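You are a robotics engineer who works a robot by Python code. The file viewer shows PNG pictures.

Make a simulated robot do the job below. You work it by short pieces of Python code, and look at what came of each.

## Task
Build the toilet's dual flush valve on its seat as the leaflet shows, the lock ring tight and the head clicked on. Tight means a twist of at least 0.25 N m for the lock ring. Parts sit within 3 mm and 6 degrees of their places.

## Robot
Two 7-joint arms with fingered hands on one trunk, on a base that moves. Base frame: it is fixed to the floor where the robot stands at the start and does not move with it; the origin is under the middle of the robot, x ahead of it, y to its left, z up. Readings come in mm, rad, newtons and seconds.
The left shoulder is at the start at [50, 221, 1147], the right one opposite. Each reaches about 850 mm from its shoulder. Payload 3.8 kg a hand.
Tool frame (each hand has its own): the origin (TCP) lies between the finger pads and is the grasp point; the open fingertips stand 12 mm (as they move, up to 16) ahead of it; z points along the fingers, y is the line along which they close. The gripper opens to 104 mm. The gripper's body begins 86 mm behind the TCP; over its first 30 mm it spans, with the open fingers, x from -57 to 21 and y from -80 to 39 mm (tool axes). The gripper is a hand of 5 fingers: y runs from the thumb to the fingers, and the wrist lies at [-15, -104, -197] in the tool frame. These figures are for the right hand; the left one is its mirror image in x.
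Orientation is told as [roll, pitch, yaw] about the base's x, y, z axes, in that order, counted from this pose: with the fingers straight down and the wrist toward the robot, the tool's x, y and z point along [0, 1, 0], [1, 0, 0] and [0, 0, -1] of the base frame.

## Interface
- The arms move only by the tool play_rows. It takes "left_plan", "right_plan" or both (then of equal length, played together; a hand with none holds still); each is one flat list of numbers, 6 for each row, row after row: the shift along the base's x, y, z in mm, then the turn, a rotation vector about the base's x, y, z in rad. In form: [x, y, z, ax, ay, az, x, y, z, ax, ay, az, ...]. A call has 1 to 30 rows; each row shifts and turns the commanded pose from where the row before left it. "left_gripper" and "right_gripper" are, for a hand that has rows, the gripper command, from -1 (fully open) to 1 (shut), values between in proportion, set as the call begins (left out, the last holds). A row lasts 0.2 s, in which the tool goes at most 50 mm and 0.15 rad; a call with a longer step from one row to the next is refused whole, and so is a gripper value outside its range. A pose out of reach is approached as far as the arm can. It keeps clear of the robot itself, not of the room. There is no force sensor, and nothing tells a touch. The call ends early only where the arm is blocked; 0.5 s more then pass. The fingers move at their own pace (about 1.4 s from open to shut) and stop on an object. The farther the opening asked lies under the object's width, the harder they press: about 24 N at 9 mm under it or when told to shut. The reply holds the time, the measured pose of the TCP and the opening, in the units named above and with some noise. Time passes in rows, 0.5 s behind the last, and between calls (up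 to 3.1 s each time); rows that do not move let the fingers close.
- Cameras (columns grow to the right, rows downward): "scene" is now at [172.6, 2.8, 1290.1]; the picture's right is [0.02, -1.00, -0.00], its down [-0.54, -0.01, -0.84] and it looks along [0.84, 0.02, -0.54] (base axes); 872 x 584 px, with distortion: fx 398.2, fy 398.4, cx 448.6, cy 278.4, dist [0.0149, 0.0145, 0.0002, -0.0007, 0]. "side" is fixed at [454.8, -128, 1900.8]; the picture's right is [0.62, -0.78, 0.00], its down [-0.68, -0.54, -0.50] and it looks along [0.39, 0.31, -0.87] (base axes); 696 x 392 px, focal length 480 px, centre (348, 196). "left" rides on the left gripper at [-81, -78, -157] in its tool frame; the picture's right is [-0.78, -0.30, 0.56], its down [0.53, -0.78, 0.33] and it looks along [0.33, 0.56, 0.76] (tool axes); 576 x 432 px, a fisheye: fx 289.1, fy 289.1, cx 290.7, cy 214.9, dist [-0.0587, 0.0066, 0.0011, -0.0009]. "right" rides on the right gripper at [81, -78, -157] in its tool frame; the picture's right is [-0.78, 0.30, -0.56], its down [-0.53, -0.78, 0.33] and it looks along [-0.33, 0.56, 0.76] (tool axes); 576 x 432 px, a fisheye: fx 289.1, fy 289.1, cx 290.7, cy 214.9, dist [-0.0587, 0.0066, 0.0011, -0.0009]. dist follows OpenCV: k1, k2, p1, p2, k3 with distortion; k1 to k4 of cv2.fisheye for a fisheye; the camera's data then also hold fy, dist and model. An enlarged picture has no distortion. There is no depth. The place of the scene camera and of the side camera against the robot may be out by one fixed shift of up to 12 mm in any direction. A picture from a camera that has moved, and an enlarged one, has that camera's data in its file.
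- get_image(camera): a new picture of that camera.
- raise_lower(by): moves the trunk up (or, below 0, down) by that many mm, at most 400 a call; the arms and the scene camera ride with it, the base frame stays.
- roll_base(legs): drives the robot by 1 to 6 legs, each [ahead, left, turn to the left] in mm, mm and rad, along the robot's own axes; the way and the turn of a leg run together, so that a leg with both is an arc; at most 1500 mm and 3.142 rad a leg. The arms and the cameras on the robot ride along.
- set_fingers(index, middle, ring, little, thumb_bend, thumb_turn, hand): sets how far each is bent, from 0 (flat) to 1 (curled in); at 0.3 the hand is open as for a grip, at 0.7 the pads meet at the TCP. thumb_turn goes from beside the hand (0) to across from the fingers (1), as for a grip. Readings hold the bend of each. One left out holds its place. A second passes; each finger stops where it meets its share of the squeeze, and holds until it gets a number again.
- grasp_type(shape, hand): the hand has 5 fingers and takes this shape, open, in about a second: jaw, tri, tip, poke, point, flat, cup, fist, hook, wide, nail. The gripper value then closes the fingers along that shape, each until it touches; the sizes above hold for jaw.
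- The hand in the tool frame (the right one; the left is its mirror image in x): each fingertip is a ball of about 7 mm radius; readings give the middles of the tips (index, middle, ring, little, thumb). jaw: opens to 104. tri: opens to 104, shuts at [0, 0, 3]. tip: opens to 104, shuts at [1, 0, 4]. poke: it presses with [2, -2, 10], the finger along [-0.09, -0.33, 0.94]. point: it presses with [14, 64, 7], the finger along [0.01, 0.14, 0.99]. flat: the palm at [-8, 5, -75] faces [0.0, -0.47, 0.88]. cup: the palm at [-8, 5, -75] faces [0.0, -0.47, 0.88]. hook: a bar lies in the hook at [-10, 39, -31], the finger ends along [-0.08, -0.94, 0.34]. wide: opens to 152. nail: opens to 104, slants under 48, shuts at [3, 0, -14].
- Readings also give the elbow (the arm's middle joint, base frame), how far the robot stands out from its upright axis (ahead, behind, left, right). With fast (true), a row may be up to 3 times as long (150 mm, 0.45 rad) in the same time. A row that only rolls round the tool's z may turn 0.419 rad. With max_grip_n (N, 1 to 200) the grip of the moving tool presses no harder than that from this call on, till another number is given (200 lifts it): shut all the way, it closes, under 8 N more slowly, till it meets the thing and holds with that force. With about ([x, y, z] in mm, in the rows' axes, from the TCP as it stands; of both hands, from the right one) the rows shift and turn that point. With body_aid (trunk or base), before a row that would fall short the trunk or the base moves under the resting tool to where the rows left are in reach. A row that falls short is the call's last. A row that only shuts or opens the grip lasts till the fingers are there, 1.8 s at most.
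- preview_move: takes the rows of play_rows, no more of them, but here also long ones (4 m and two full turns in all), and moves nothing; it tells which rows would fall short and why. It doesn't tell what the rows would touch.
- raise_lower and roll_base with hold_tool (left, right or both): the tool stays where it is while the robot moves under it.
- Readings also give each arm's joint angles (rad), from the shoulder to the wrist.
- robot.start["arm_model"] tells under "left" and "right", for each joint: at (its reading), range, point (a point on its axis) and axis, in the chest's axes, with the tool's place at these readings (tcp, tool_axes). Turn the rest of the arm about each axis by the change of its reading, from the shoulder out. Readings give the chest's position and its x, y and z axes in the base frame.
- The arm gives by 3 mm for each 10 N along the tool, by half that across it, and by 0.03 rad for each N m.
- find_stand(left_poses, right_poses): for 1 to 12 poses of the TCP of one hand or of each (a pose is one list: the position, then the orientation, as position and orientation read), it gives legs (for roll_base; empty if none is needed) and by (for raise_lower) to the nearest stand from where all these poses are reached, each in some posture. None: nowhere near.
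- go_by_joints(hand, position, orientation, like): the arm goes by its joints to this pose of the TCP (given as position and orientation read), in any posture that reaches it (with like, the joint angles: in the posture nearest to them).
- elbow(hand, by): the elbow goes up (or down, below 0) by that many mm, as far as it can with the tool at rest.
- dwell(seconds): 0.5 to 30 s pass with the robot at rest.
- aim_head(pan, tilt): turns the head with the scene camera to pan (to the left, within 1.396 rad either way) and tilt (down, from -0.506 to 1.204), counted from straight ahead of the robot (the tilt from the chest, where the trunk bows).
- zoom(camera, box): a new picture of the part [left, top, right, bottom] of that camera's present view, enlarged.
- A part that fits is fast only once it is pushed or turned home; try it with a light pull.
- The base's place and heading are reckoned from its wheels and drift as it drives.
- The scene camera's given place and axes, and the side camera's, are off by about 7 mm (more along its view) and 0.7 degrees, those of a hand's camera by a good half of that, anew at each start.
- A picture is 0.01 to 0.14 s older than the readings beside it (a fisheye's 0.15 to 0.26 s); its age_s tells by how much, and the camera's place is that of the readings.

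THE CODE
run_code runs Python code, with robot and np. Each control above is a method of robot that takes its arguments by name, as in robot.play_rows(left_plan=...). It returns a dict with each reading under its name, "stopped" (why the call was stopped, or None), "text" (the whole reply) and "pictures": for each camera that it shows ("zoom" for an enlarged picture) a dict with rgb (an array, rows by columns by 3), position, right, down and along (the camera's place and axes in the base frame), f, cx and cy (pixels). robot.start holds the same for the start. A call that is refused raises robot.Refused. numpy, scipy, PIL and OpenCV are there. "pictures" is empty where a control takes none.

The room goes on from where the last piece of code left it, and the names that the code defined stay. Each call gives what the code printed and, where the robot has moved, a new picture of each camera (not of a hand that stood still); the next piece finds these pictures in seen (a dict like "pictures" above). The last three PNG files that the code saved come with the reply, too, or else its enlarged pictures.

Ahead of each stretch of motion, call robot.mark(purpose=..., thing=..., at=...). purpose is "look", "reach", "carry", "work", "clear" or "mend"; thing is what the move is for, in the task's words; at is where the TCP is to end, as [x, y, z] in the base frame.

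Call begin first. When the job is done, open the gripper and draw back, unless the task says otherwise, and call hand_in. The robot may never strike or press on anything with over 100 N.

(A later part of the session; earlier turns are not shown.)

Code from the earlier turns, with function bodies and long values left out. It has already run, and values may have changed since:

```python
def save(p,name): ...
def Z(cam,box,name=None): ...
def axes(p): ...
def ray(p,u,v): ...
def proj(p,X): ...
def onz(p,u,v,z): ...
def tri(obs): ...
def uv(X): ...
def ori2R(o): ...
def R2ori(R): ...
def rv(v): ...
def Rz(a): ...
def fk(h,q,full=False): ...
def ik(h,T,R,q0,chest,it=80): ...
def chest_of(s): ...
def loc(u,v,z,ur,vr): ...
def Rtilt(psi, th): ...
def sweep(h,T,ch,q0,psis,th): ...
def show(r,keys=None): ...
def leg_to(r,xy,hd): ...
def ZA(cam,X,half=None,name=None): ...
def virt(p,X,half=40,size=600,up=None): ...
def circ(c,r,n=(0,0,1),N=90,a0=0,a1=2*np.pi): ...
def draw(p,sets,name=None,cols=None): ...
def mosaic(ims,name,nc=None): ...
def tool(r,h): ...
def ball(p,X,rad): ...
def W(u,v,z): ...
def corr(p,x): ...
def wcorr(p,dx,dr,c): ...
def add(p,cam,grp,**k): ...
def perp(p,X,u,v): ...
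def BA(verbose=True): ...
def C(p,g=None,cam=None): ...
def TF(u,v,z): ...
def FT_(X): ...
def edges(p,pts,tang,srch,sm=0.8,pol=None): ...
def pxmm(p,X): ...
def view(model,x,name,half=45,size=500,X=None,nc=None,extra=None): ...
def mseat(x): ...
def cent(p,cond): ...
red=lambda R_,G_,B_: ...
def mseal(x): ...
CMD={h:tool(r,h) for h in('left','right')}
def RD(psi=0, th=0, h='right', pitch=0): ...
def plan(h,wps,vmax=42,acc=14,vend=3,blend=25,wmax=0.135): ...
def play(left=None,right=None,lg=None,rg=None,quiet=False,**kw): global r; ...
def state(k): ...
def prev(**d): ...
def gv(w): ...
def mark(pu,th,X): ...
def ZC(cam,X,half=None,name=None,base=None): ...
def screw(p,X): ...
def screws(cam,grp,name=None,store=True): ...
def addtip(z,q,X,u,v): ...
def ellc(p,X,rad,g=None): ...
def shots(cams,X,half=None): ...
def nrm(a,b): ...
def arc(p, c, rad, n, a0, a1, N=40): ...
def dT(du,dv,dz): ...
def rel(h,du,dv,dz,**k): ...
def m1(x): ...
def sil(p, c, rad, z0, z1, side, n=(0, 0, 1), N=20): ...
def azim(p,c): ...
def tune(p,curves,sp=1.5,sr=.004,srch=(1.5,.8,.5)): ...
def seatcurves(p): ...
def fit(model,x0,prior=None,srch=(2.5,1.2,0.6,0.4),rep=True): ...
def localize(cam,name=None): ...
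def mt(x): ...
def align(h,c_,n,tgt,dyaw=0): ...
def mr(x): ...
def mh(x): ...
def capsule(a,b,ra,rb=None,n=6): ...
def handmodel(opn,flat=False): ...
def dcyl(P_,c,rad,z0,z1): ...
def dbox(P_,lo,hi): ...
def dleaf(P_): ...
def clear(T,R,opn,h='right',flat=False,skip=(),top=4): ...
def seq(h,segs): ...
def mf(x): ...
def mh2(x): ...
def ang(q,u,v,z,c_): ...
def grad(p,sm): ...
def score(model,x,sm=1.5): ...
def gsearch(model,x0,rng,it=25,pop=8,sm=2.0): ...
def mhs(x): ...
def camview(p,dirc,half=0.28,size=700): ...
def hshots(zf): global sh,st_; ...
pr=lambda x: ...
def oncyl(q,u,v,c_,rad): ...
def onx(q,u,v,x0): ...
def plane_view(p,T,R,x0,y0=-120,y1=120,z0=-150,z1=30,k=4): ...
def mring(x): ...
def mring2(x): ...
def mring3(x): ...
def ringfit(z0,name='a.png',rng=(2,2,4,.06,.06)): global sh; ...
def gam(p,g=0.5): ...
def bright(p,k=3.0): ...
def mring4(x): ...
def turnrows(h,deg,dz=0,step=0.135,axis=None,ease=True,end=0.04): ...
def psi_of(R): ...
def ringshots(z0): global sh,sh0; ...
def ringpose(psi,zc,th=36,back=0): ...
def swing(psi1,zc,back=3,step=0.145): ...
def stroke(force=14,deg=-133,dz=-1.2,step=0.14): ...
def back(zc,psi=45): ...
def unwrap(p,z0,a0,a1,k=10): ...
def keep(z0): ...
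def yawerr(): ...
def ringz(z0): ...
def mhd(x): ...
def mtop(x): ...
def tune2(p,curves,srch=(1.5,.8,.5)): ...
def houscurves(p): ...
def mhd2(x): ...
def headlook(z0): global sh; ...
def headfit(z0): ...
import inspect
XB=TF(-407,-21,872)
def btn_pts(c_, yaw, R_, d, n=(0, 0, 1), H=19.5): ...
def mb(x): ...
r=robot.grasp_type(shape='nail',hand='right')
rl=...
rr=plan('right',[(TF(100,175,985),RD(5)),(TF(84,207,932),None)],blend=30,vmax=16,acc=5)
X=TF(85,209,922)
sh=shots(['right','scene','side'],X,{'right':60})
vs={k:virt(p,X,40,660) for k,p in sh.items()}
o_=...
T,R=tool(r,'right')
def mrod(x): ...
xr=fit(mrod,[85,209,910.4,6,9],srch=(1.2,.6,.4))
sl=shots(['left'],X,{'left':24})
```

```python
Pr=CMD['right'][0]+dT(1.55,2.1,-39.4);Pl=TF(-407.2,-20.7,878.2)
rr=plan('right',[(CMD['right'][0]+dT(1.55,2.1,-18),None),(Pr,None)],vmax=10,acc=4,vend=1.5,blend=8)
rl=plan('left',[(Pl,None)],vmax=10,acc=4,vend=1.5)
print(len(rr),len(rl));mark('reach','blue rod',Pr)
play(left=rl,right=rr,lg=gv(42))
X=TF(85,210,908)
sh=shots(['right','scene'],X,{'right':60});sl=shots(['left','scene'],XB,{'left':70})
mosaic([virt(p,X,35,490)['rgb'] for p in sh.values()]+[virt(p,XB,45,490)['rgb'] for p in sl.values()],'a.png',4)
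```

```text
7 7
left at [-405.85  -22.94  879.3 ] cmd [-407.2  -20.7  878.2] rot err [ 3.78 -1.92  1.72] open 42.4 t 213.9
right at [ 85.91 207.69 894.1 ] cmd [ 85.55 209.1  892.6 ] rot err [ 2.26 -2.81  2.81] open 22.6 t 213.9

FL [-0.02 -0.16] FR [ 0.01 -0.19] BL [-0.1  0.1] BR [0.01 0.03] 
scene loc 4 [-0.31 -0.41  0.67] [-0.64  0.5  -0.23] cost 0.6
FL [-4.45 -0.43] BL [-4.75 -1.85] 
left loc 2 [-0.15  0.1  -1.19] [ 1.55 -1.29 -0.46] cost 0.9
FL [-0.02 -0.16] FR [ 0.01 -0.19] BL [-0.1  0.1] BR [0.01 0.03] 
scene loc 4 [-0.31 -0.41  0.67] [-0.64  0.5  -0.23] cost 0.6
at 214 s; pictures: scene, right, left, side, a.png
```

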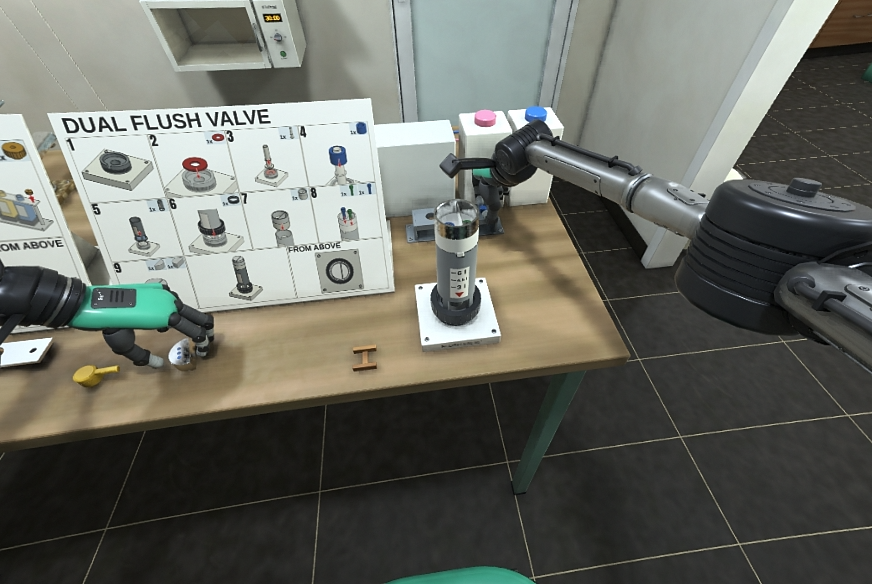

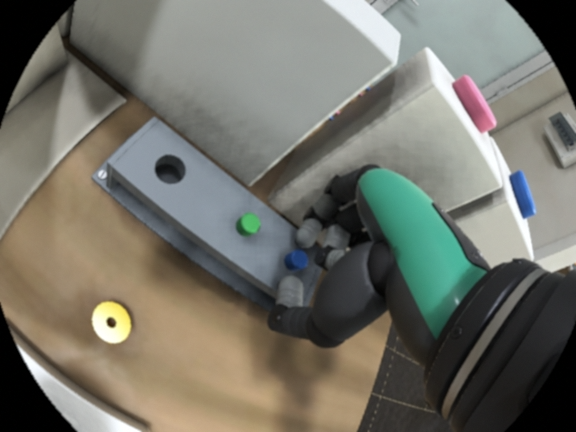

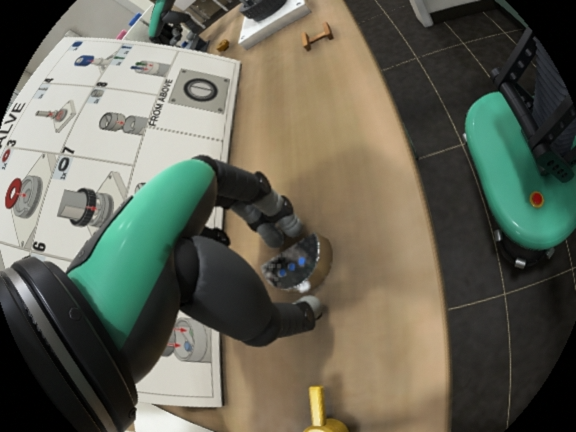

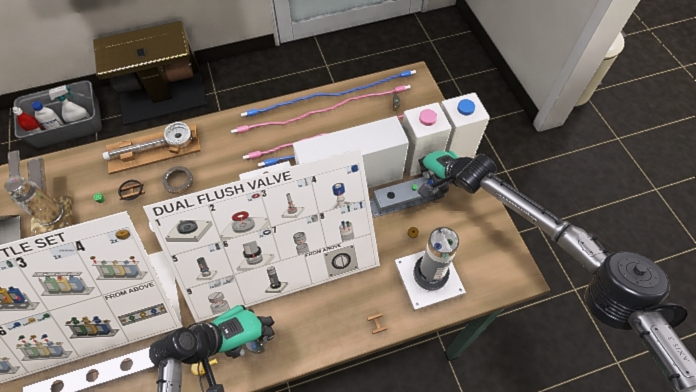

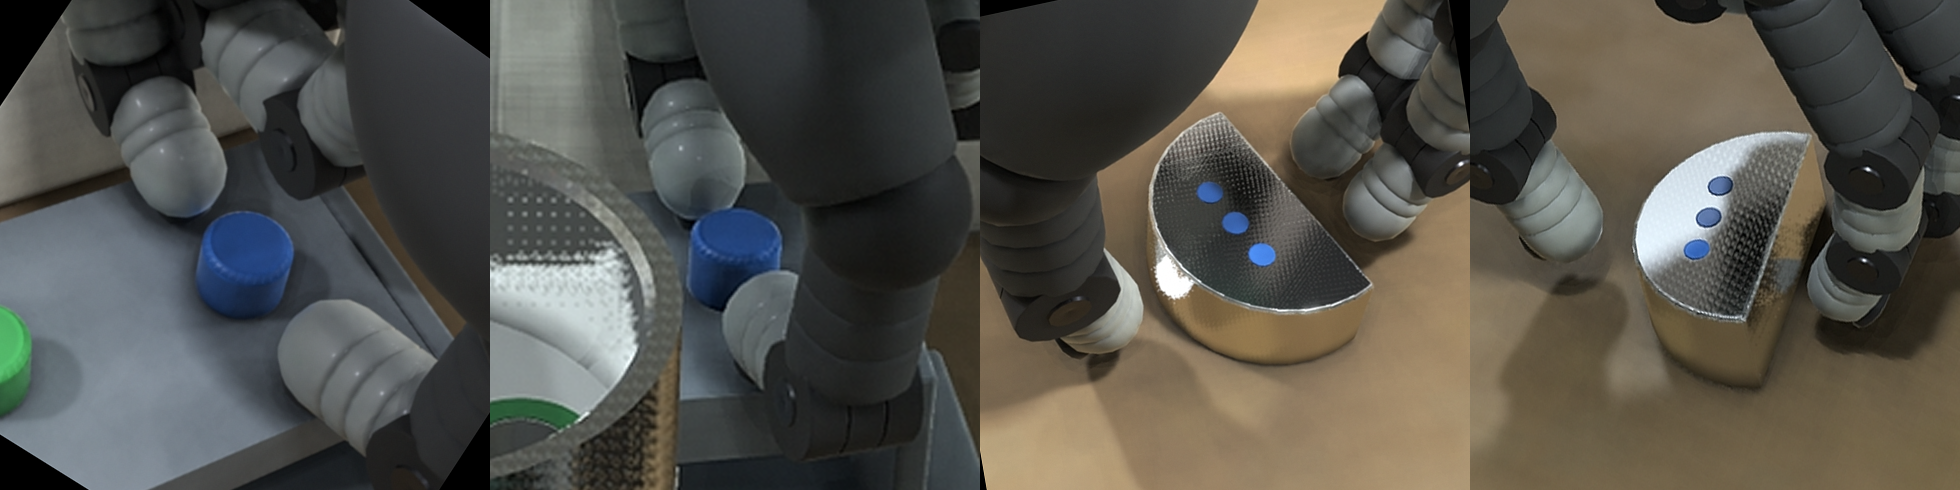

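```python
v1={k:virt(p,X,35,490) for k,p in sh.items()};v2={k:virt(p,XB,45,490) for k,p in sl.items()}
def ballfit(shs,X0,rad=7.1,angs=None):
    def m(x):
        o=[]
        for k,p in shs.items():
            P_=ball(p,TF(*x[:3]),rad);
            if angs is not None and k in angs: P_=P_[angs[k](proj(p,P_)-proj(p,TF(*x[:3])))]
            o.append((p,P_))
        return o
    return m
for n,o in {'idx':dict(right=(178,166),scene=(696-490,166)),'thb':dict(right=(328,350),scene=(772-490,320)),'rod':dict(right=(249,243),scene=(737-490,235))}.items():
    Y,e=tri([(v1[k],*uv) for k,uv in o.items()]);print(n,FT_(Y),e)
for n,o in {'idx':dict(left=(1381-980,203),scene=(1845-1470,285)),'thb':dict(left=(1103-980,315),scene=(1568-1470,228)),'d2':dict(left=(1235-980,222),scene=(1708-1470,217))}.items():
    Y,e=tri([(v2[k],*uv) for k,uv in o.items()]);print(n,FT_(Y),e)
for h in('left','right'):
    T,R=tool(r,h);print([FT_(T+R@np.array(t)) for t in np.array(r[h+'_fingertips'])[[0,1,4]]])
```

```text
idx [ 81.86 225.   910.9 ] [0.3, 0.3]
thb [ 85.44 188.38 911.18] [0.3, 0.3]
rod [ 84.63 208.6  910.7 ] [0.3, 0.3]
idx [-377.02  -21.99  876.26] [0.3, 0.3]
thb [-432.46  -31.63  875.34] [0.2, 0.2]
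d2 [-406.25  -21.97  880.56] [0.2, 0.2]
[array([-376.5 ,  -23.22,  875.26]), array([-381.59,   -7.  ,  874.91]), array([-433.44,  -31.85,  876.71])]
[array([ 82.83, 226.87, 907.63]), array([ 95.38, 204.74, 940.62]), array([ 86.19, 187.4 , 909.45])]
at 214 s; pictures: none, as the robot has not moved
```

```python
s2=shots(['left'],X,{'left':14})
mosaic([virt(s2['left'],X,35,980)['rgb'],gam(virt(sh['scene'],X,22,980)['rgb']) if False else np.clip(virt(sh['scene'],X,22,980)['rgb']*1.6,0,255).astype(np.uint8)],'a.png',2)
```

```text
FL [-4.45 -0.43] BL [-4.75 -1.85] 
left loc 2 [-0.15  0.1  -1.18] [ 1.55 -1.31 -0.44] cost 0.9
at 214 s; pictures: a.png
```

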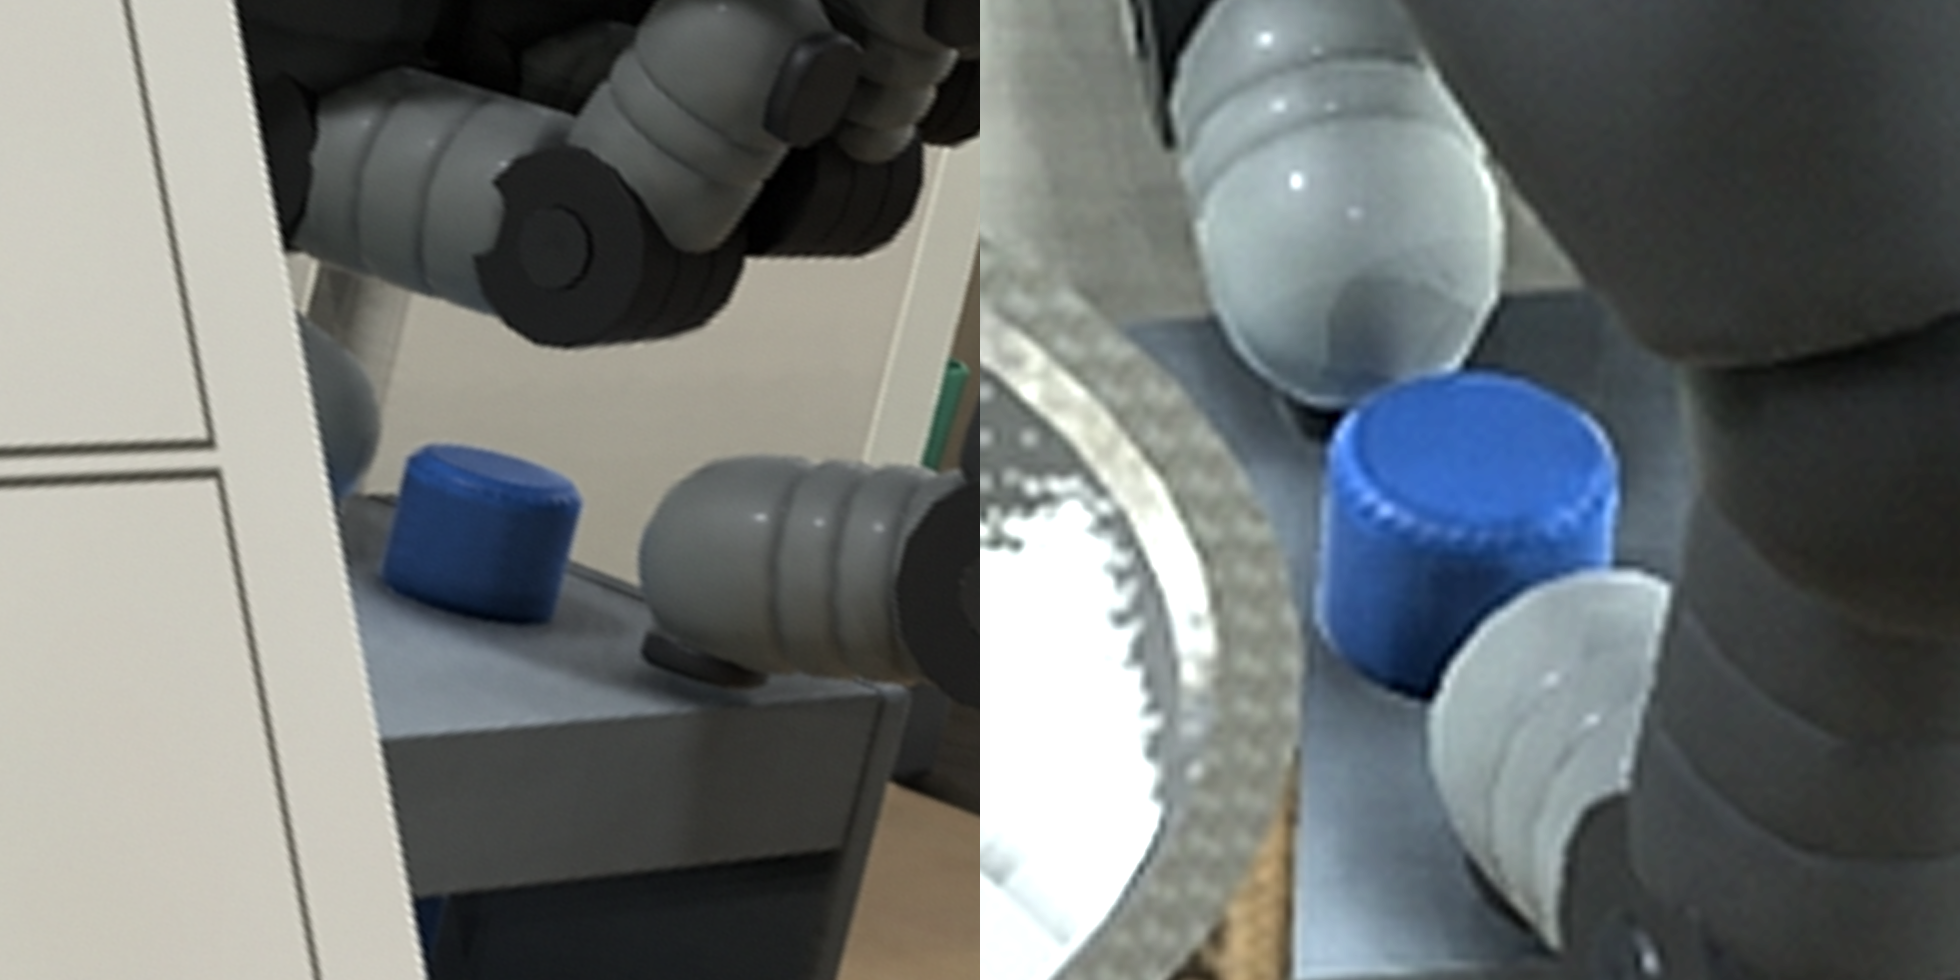

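```python
Pr=CMD['right'][0]+dT(0.9,1.6,-1.5);mark('reach','blue rod',Pr)
play(right=plan('right',[(Pr,None)],vmax=2,acc=2,vend=1),left=rel('left',-1.2,1.6,-0.5,vmax=2,acc=2,vend=1))
play(right=np.zeros((1,6)),left=np.zeros((1,6)),rg=1,lg=1,max_grip_n=6)
print(r['right_fingertips'],r['left_fingertips'])
sh=shots(['right','scene'],X,{'right':60});sl=shots(['left','scene'],XB,{'left':70});s2=shots(['left'],X,{'left':14})
mosaic([virt(p,X,28,600)['rgb'] for p in list(sh.values())+[s2['left']]]+[virt(p,XB,45,600)['rgb'] for p in sl.values()],'a.png',3)
```

```text
left at [-409.99  -22.01  877.5 ] cmd [-408.4  -19.1  877.7] rot err [ 3.78 -1.92  1.72] open 42.4 t 215.3
right at [ 87.32 208.46 893.1 ] cmd [ 86.45 210.7  891.1 ] rot err [10.32 -3.08  6.79] open 23.4 t 215.3
left at [-408.77  -20.76  879.4 ] cmd [-408.4  -19.1  877.7] rot err [ 1.26 -0.64  1.71] open 24.0 t 217.8
right at [ 88.5  210.51 893.2 ] cmd [ 86.45 210.7  891.1 ] rot err [-0.64 -4.07  3.81] open 7.9 t 217.8
[[2.8, 10.4, -12.9], [-8.6, -2.5, -58.7], [-25.4, -6.0, -65.7], [-36.7, -6.5, -69.8], [3.0, -13.1, -15.3]] [[-9.3, 17.9, 3.8], [8.4, 18.6, 4.3], [24.8, -5.3, -62.7], [36.0, -7.2, -68.3], [-1.1, -20.8, 2.9]]

FL [-0.01 -0.09] FR [ 0.03 -0.12] BL [-0.06  0.15] BR [0.04 0.1 ] 
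scene loc 4 [-0.24 -0.37  0.61] [-0.66  0.37 -0.22] cost 0.4
FL [-0.25  0.31] BL [-0.3   0.29] 
left loc 2 [ 0.1  -0.13 -0.02] [0.35 0.17 0.3 ] cost 0.0
FL [-0.01 -0.09] FR [ 0.03 -0.12] BL [-0.06  0.15] BR [0.04 0.1 ] 
scene loc 4 [-0.24 -0.36  0.61] [-0.66  0.38 -0.22] cost 0.4
FL [-0.26  0.31] BL [-0.25  0.31] 
left loc 2 [ 0.1  -0.12 -0.03] [0.34 0.27 0.2 ] cost 0.0
at 218 s; pictures: scene, right, left, side, a.png
```

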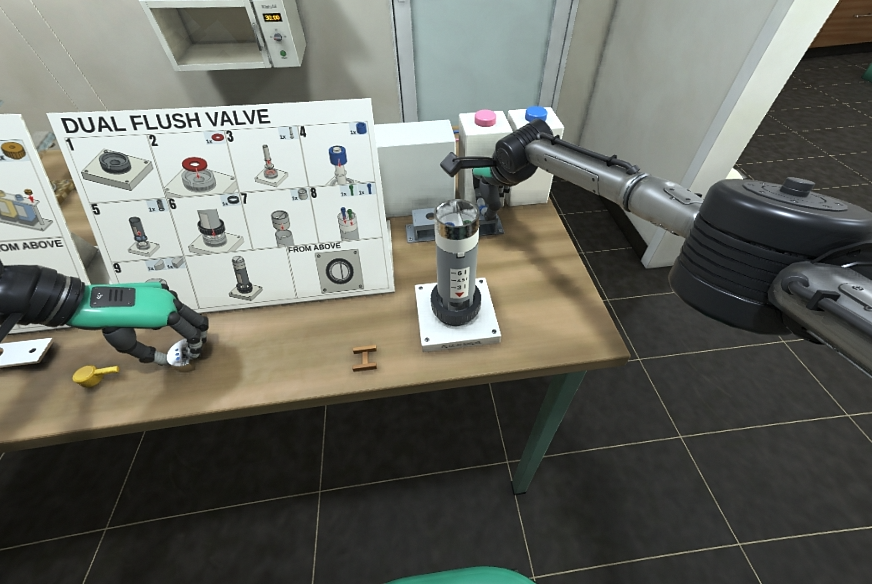

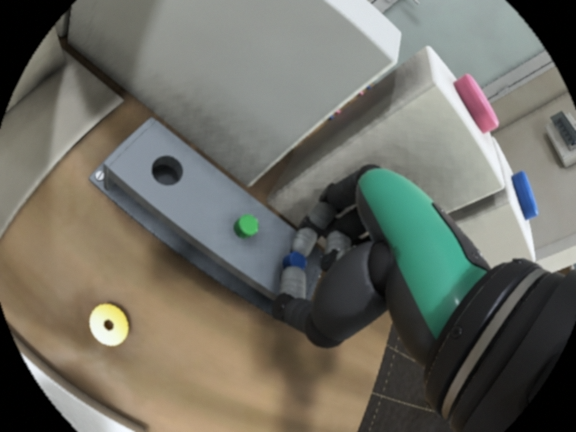

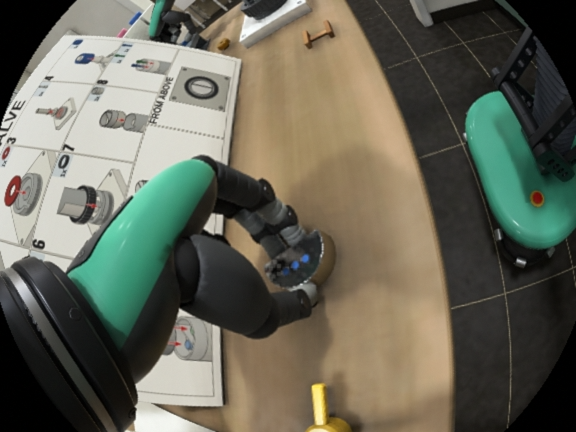

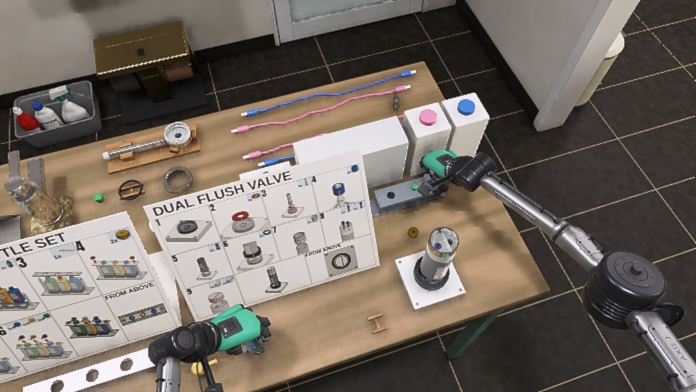

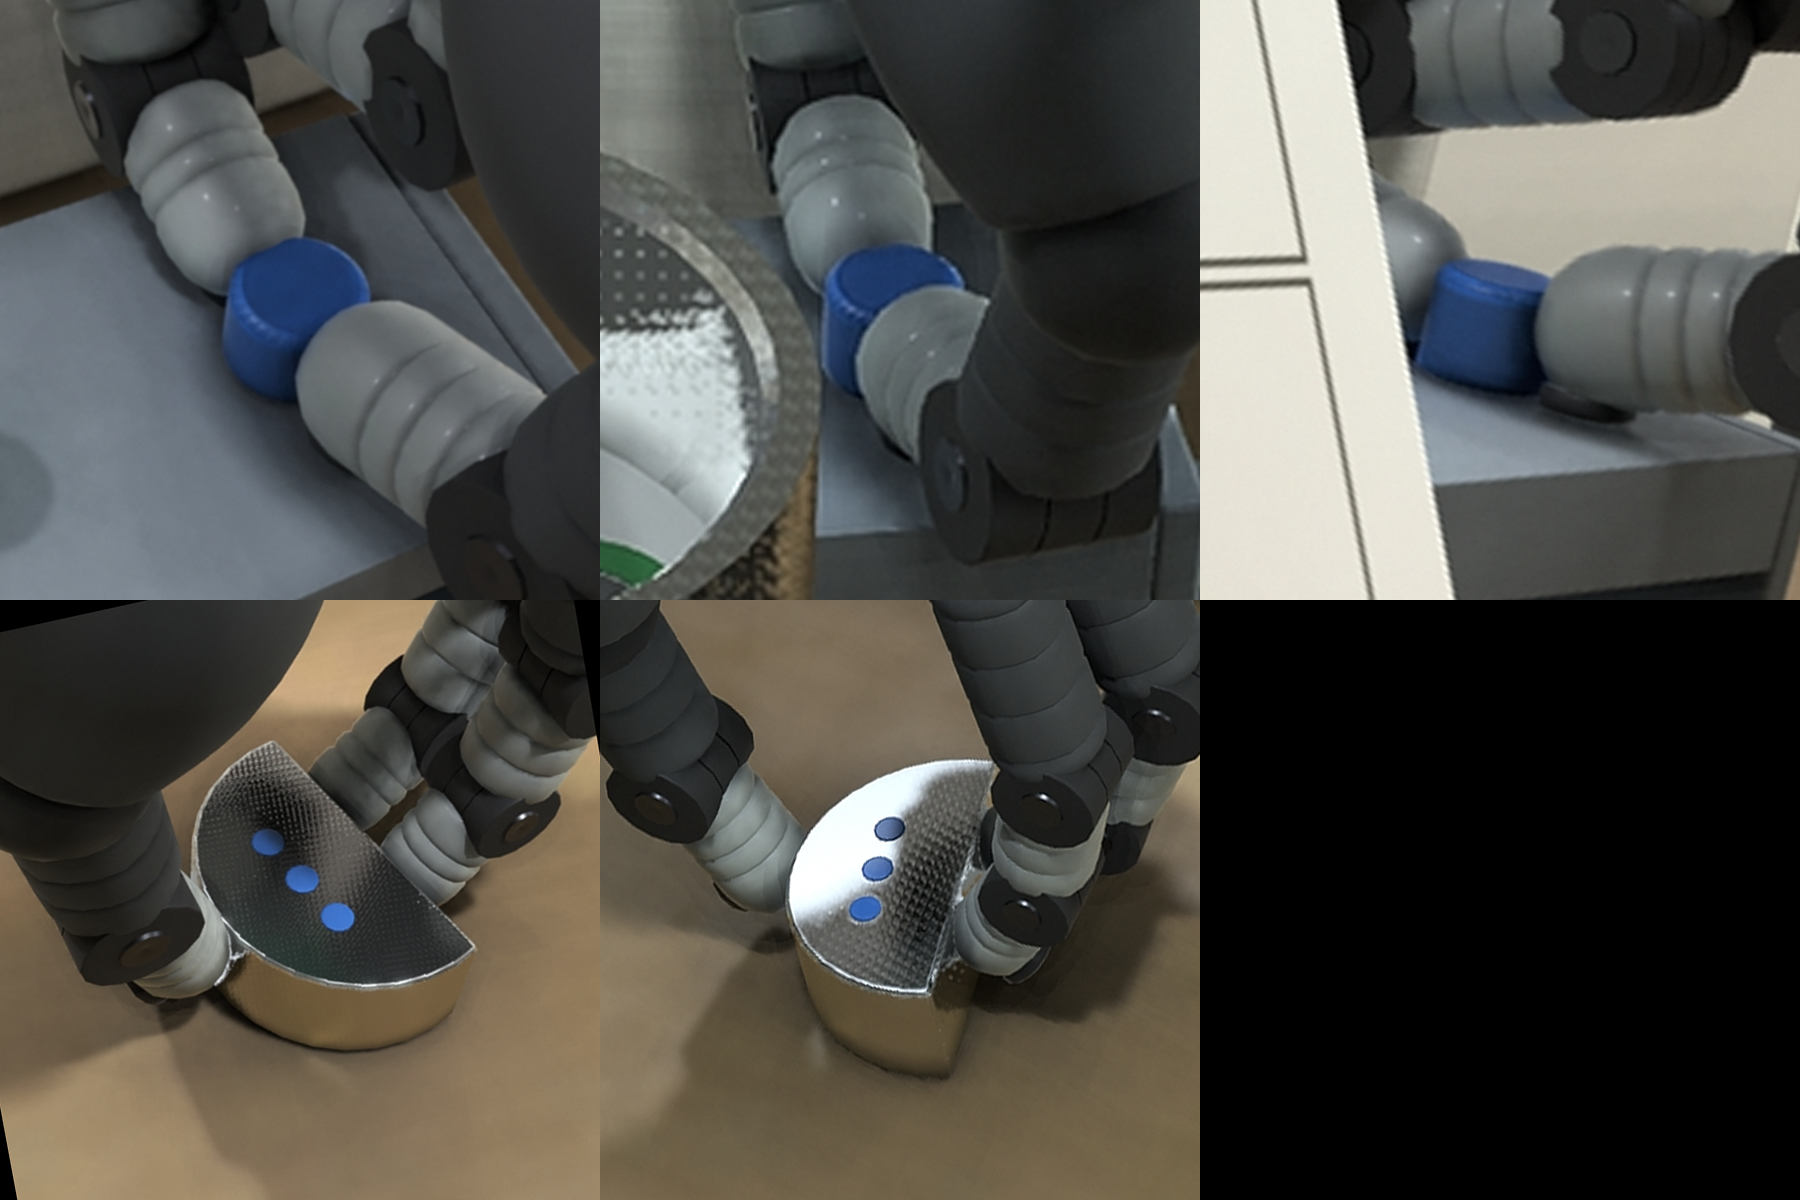

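```python
Pr=CMD['right'][0]+dT(0,0,31);mark('carry','blue rod',Pr)
rr=plan('right',[(Pr,None)],vmax=8,acc=4,vend=4);rl=rel('left',0,0,45,vmax=14,acc=6,vend=5)
print(len(rr),len(rl))
play(right=rr,left=rl)
print(r['right_fingertips'],r['left_fingertips'])
X=TF(85,210,930);XB2=XB+dT(0,0,45)
sh=shots(['right','scene'],X,{'right':60});sl=shots(['left','scene'],XB2,{'left':70});s2=shots(['left'],X,{'left':14})
mosaic([virt(p,X,32,600)['rgb'] for p in list(sh.values())+[s2['left']]]+[virt(p,XB2,45,600)['rgb'] for p in sl.values()],'a.png',3)
```

```text
6 6
left at [-408.32  -20.36  921.6 ] cmd [-408.4  -19.1  922.7] rot err [ 1.26 -0.64  1.71] open 24.0 t 219.5
right at [ 89.15 209.86 923.4 ] cmd [ 86.45 210.7  922.1 ] rot err [-2.63 -4.25  3.82] open 7.6 t 219.5
[[4.0, 10.2, -12.9], [-8.6, -2.5, -58.7], [-24.4, -4.3, -65.7], [-37.4, -4.7, -70.4], [3.0, -13.1, -15.3]] [[-9.3, 17.9, 3.8], [8.4, 18.6, 4.3], [24.8, -5.3, -62.7], [36.0, -7.2, -68.3], [-1.1, -20.8, 2.9]]
BL [ 1.   -2.09] BR [ 1.42 -2.13] 
right loc 2 [-0.6  -1.34  1.06] [1.9  0.35 1.53] cost 1.5
FL [-0.14 -0.16] FR [-0.02 -0.18] BL [-0.15  0.13] BR [-0.    0.01] 
scene loc 4 [-0.11 -0.28  0.87] [-0.48  0.27 -0.45] cost 0.5
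FL [-0.53  0.84] BL [-1.14  0.79] 
left loc 2 [ 0.26 -0.5   0.29] [ 1.27 -0.4   2.  ] cost 0.6
FL [-0.15 -0.15] FR [-0.02 -0.18] BL [-0.15  0.13] BR [-0.    0.01] 
scene loc 4 [-0.11 -0.27  0.87] [-0.46  0.27 -0.46] cost 0.5
FL [-0.53  0.84] BL [-1.1   0.81] 
left loc 2 [ 0.26 -0.51  0.31] [ 1.26 -0.31  1.92] cost 0.5
at 219 s; pictures: scene, right, left, side, a.png
```

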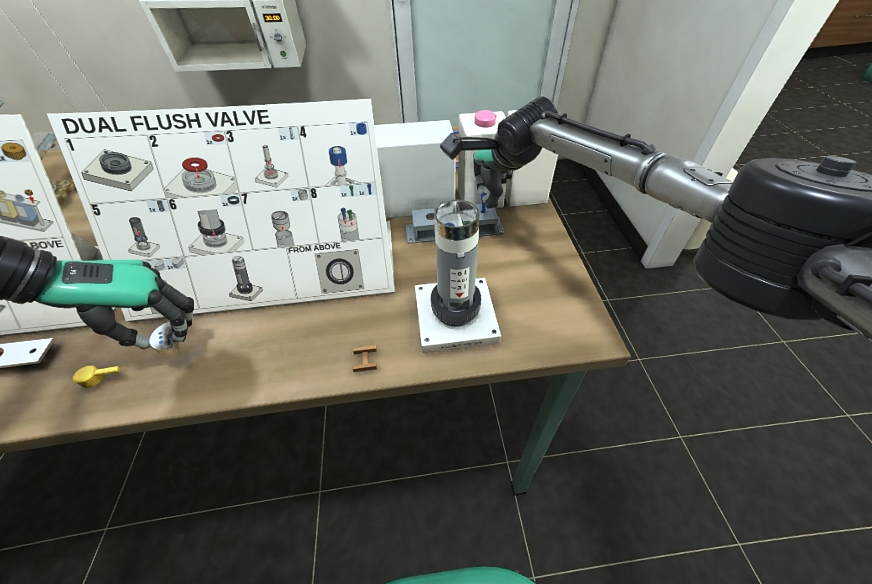

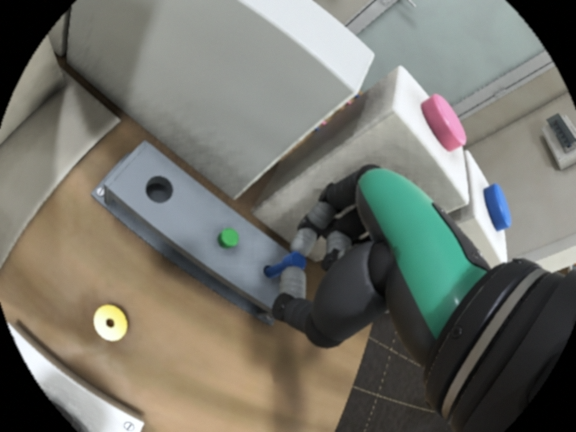

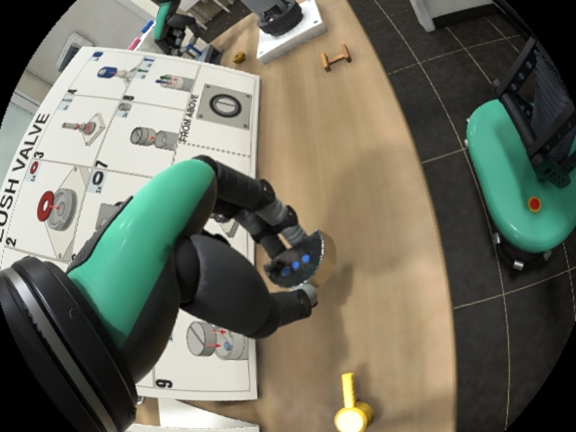

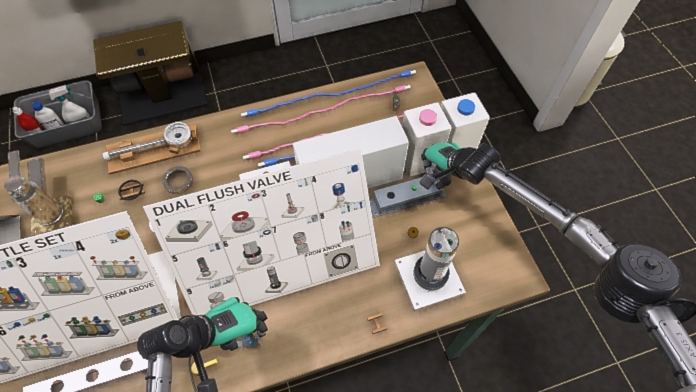

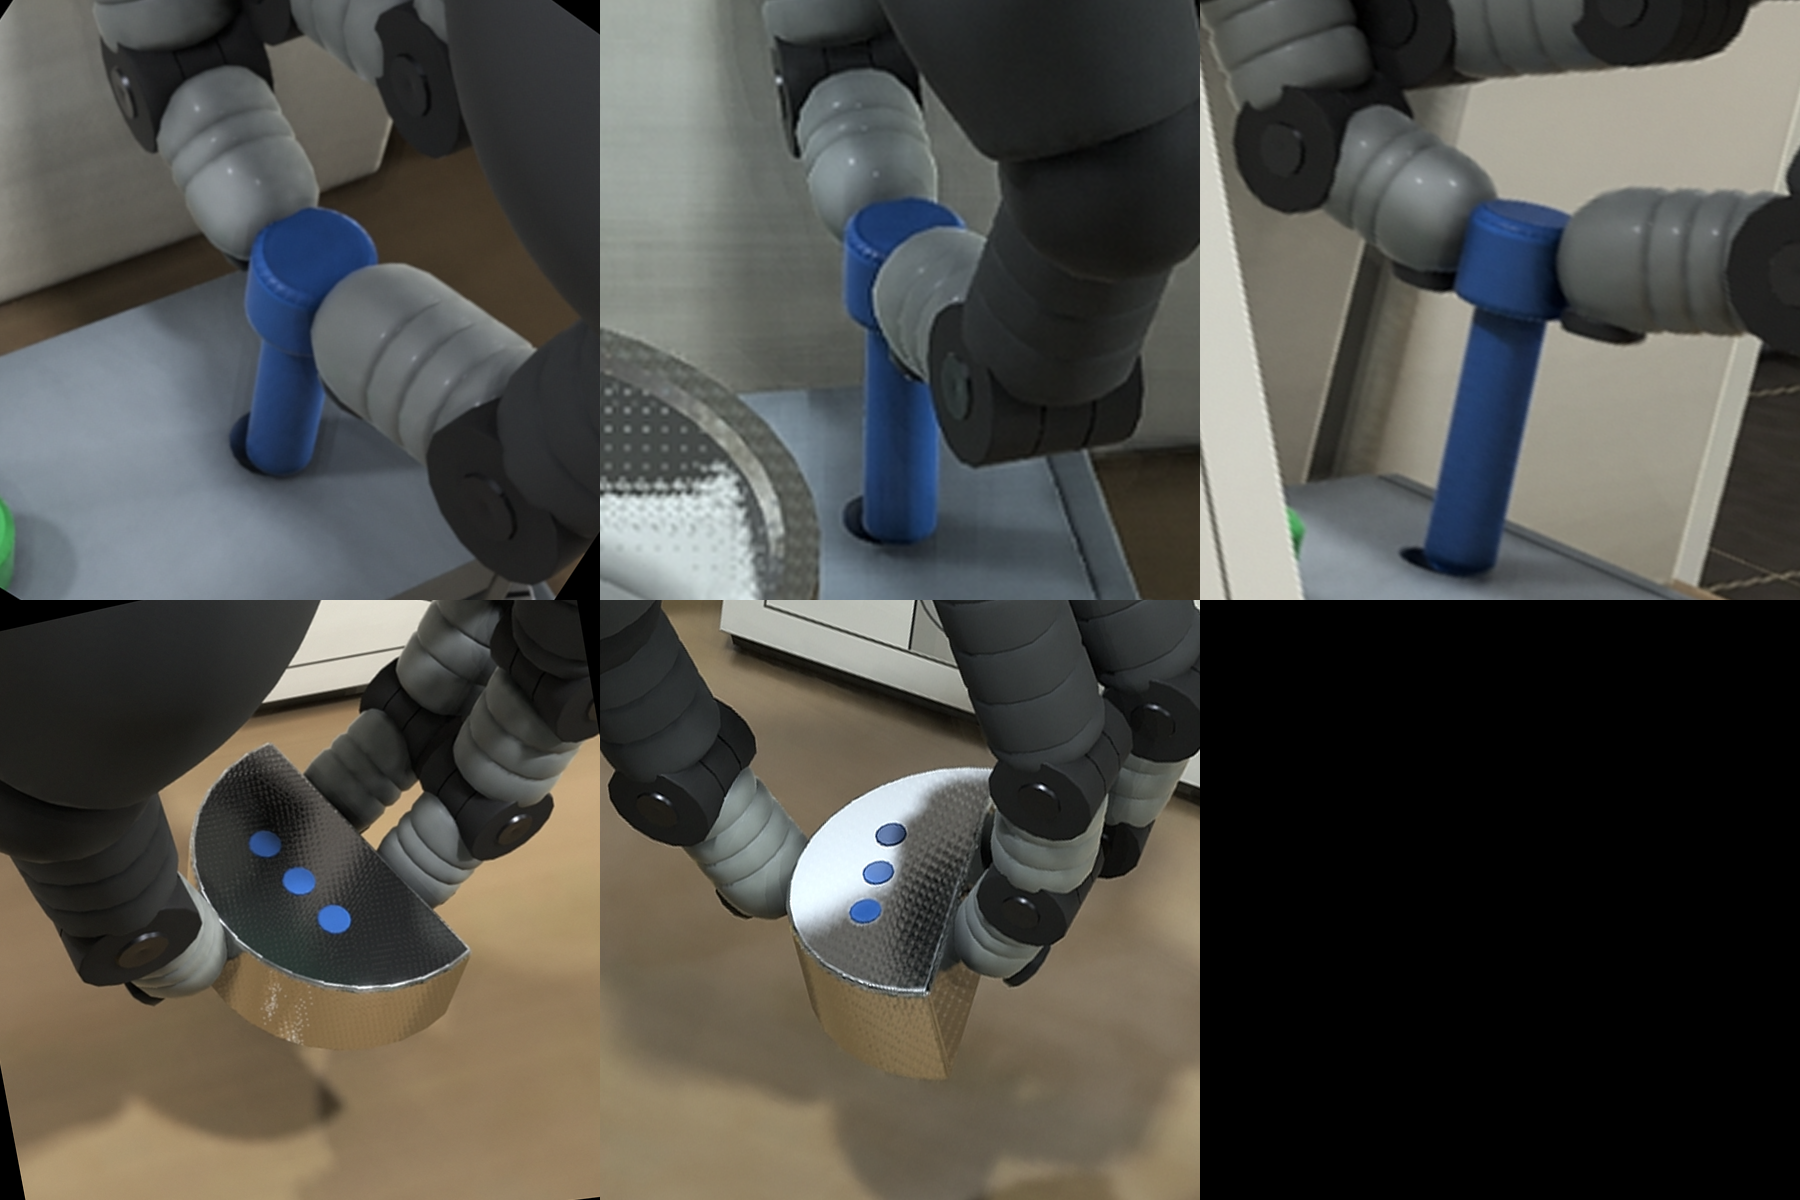

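```python
sr={'right':sh['right'],'scene':sh['scene'],'left':s2['left']}
v1={k:virt(p,X,32,600) for k,p in sr.items()}
for n,o in {'top':dict(right=(318,250),scene=(905-600,226),left=(1527-1200,216)),'hole':dict(right=(268,442),scene=(881-600,518),left=(1438-1200,561))}.items():
    Y,e=tri([(v1[k],*uv) for k,uv in o.items()]);print(n,FT_(Y),e)
def rodm(shs,L=39.5,Rs=3.95,rng={}):
    def m(x):
        o=[];c_=TF(*x[:3]);n=nrm(*x[3:5]);n=n/np.linalg.norm(n);L_=x[5] if len(x)>5 else L;R_=x[6] if len(x)>6 else Rs
        for k,p in shs.items():
            a_=azim(p,c_);z0,z1=rng.get(k,(-L+2,-21))
            o+=[(p,sil(p,c_,R_,z0,z1,s_,n,20)) for s_ in(1,-1)]
            o+=[(p,arc(p,c_-(L_-.3)*n,R_-.3,n,a_-60,a_+60,15))]
            o+=[(p,arc(p,c_-.3*n,6.1,n,a_+120,a_+240,20))]
        return o
    return m
m=rodm(sr);x0=gsearch(m,[87,208.5,940.5,0,0,39.5,3.95],[2,2,2,.08,.08,2,0],it=25);xr=fit(m,x0,srch=(.8,.5,.4));print(xr,xr[3:5]*1000)
Xh=TF(0,-1,1062);sH=shots(['scene','side'],Xh)
mosaic([draw(v1[k],[pts for p,pts in m(xr) if p is sr[k]]) for k in sr]+[np.clip(virt(p,Xh,34,600)['rgb']*1.5,0,255).astype(np.uint8) for p in sH.values()],'a.png',3)
```

```text
top [ 84.96 209.35 939.89] [0.2, 0.3, 0.2]
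hole [ 84.86 209.58 900.62] [0.3, 0.3, 0.2]
gs 4.61 [ 85.14 208.9  939.98  -0.01   0.03  40.14   3.95]
fit med [(0.19, 12), (0.19, 3), (0.1, 11), (0.02, 14), (0.11, 7), (0.19, 8), (0.07, 3), (0.06, 16), (0.07, 18), (0.02, 19), (0.05, 6), (0.01, 13)]
[ 84.75 208.82 940.24  -0.03   0.03  40.28   3.85] [-29.79  30.11]
FL [-0.15 -0.15] FR [-0.02 -0.18] BL [-0.14  0.13] BR [-0.    0.01] 
scene loc 4 [-0.11 -0.27  0.86] [-0.46  0.26 -0.45] cost 0.5
FL [-0.16 -0.3 ] FR [-0.2  -0.29] BL [-0.1  -0.09] 
side loc 3 [ 0.03 -0.11  0.06] [ 0.11  0.02 -0.08] cost 1.1
at 219 s; pictures: a.png
```

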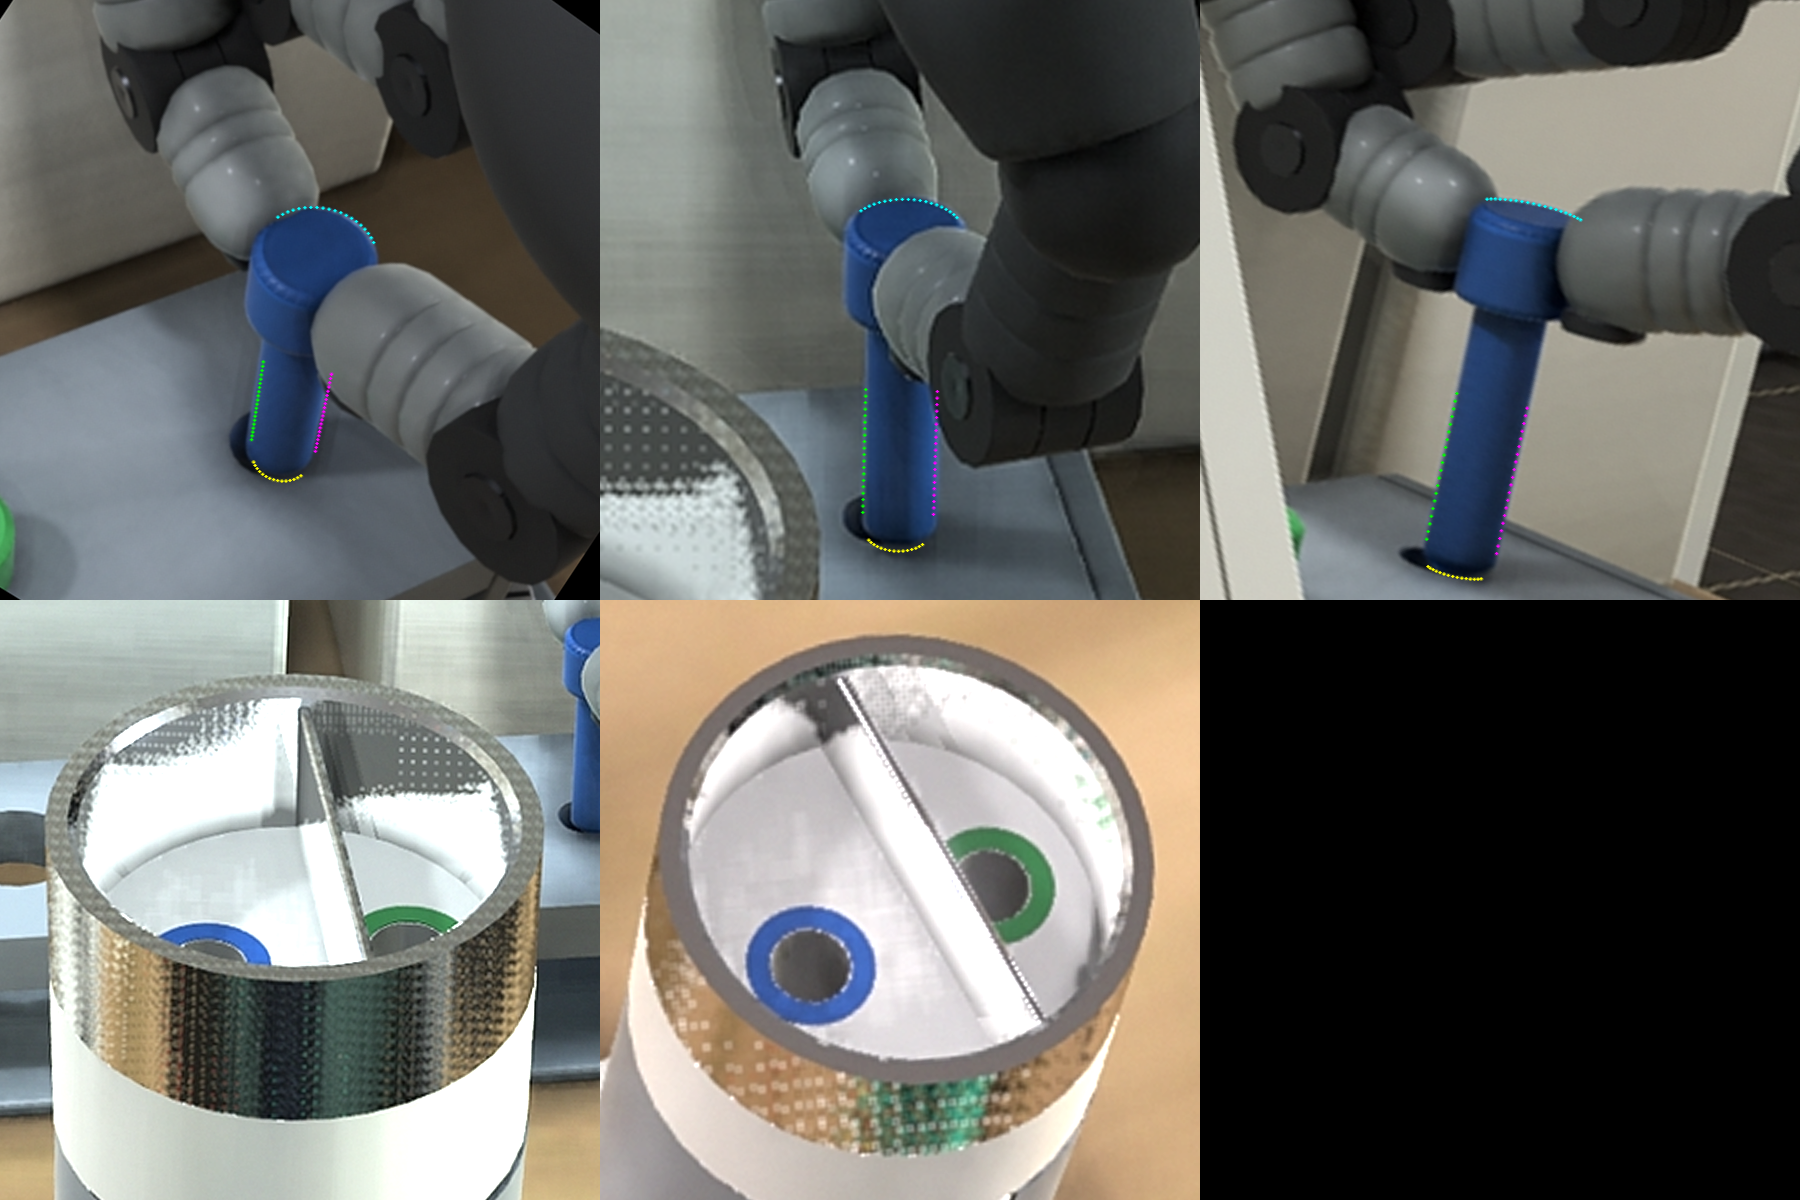

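```python
def hframe(x):
    n=nrm(*x[3:5]);n=n/np.linalg.norm(n);e1=dT(np.cos(x[5]),np.sin(x[5]),0);e1-=n*(e1@n);e1/=np.linalg.norm(e1);return TF(*x[:3]),n,e1,np.cross(n,e1)
def mH(x):
    c_,n,e1,e2=hframe(x);hb=c_+x[6]*e1-x[8]*n;hg=c_+x[7]*e1-x[8]*n;o=[]
    p=sH['scene'];a_=azim(p,c_)
    o+=[(p,arc(p,c_,27.92,n,a_+95,a_+265,60)),(p,arc(p,c_-20*n,27.92,n,a_-75,a_+75,50)),(p,arc(p,c_-42*n,27.92,n,a_-60,a_+60,40))]+[(p,sil(p,c_,27.92,-40,-4,s_,n,20)) for s_ in(1,-1)]
    o+=[(p,arc(p,hb,7.4,n,20,130,20)),(p,arc(p,hg,7.4,n,55,130,20))]
    p=sH['side'];a_=azim(p,c_)
    o+=[(p,arc(p,c_,27.92,n,a_+95,a_+265,60)),(p,arc(p,c_,27.92,n,a_-70,a_+70,50)),(p,arc(p,c_-20*n,27.92,n,a_-70,a_+70,50)),(p,arc(p,hb,7.4,n,-70,170,40)),(p,arc(p,hg,7.4,n,-90,90,30)),(p,arc(p,hb,x[9],n,0,355,40))]
    return o
x0=gsearch(mH,[-.5,-.8,1073,-.02,.015,0,-9.8,13.5,19.5,4.6],[1,1,1,.02,.02,.06,0,0,1,0],it=25);xH=fit(mH,x0,srch=(.8,.5,.4));print(xH,xH[3:6]*1000)
c_,n,e1,e2=hframe(xH);HB=c_+xH[6]*e1-xH[8]*n;HG=c_+xH[7]*e1-xH[8]*n;NH=n;print(FT_(HB),FT_(HG))
mosaic([draw(virt(p,Xh,36,900),[pts for q,pts in mH(xH) if q is p]) for p in sH.values()],'a.png',2)
```

```text
gs 4.93 [  -0.75   -0.44 1073.27   -0.01    0.02    0.02   -9.8    13.5    19.62    4.6 ]
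fit med [(0.13, 39), (0.11, 34), (0.07, 34), (0.06, 12), (0.04, 13), (0.06, 17), (0.06, 15), (0.04, 48), (0.03, 35), (0.13, 31), (0.04, 32), (0.02, 28), (0.03, 30)]
[  -0.73   -0.58 1073.44   -0.01    0.02    0.02   -9.88   13.75   19.86    4.31] [-13.86  16.04  21.  ]
[ -10.33   -1.11 1053.45] [  13.29   -0.6  1053.77]
at 219 s; pictures: a.png
```

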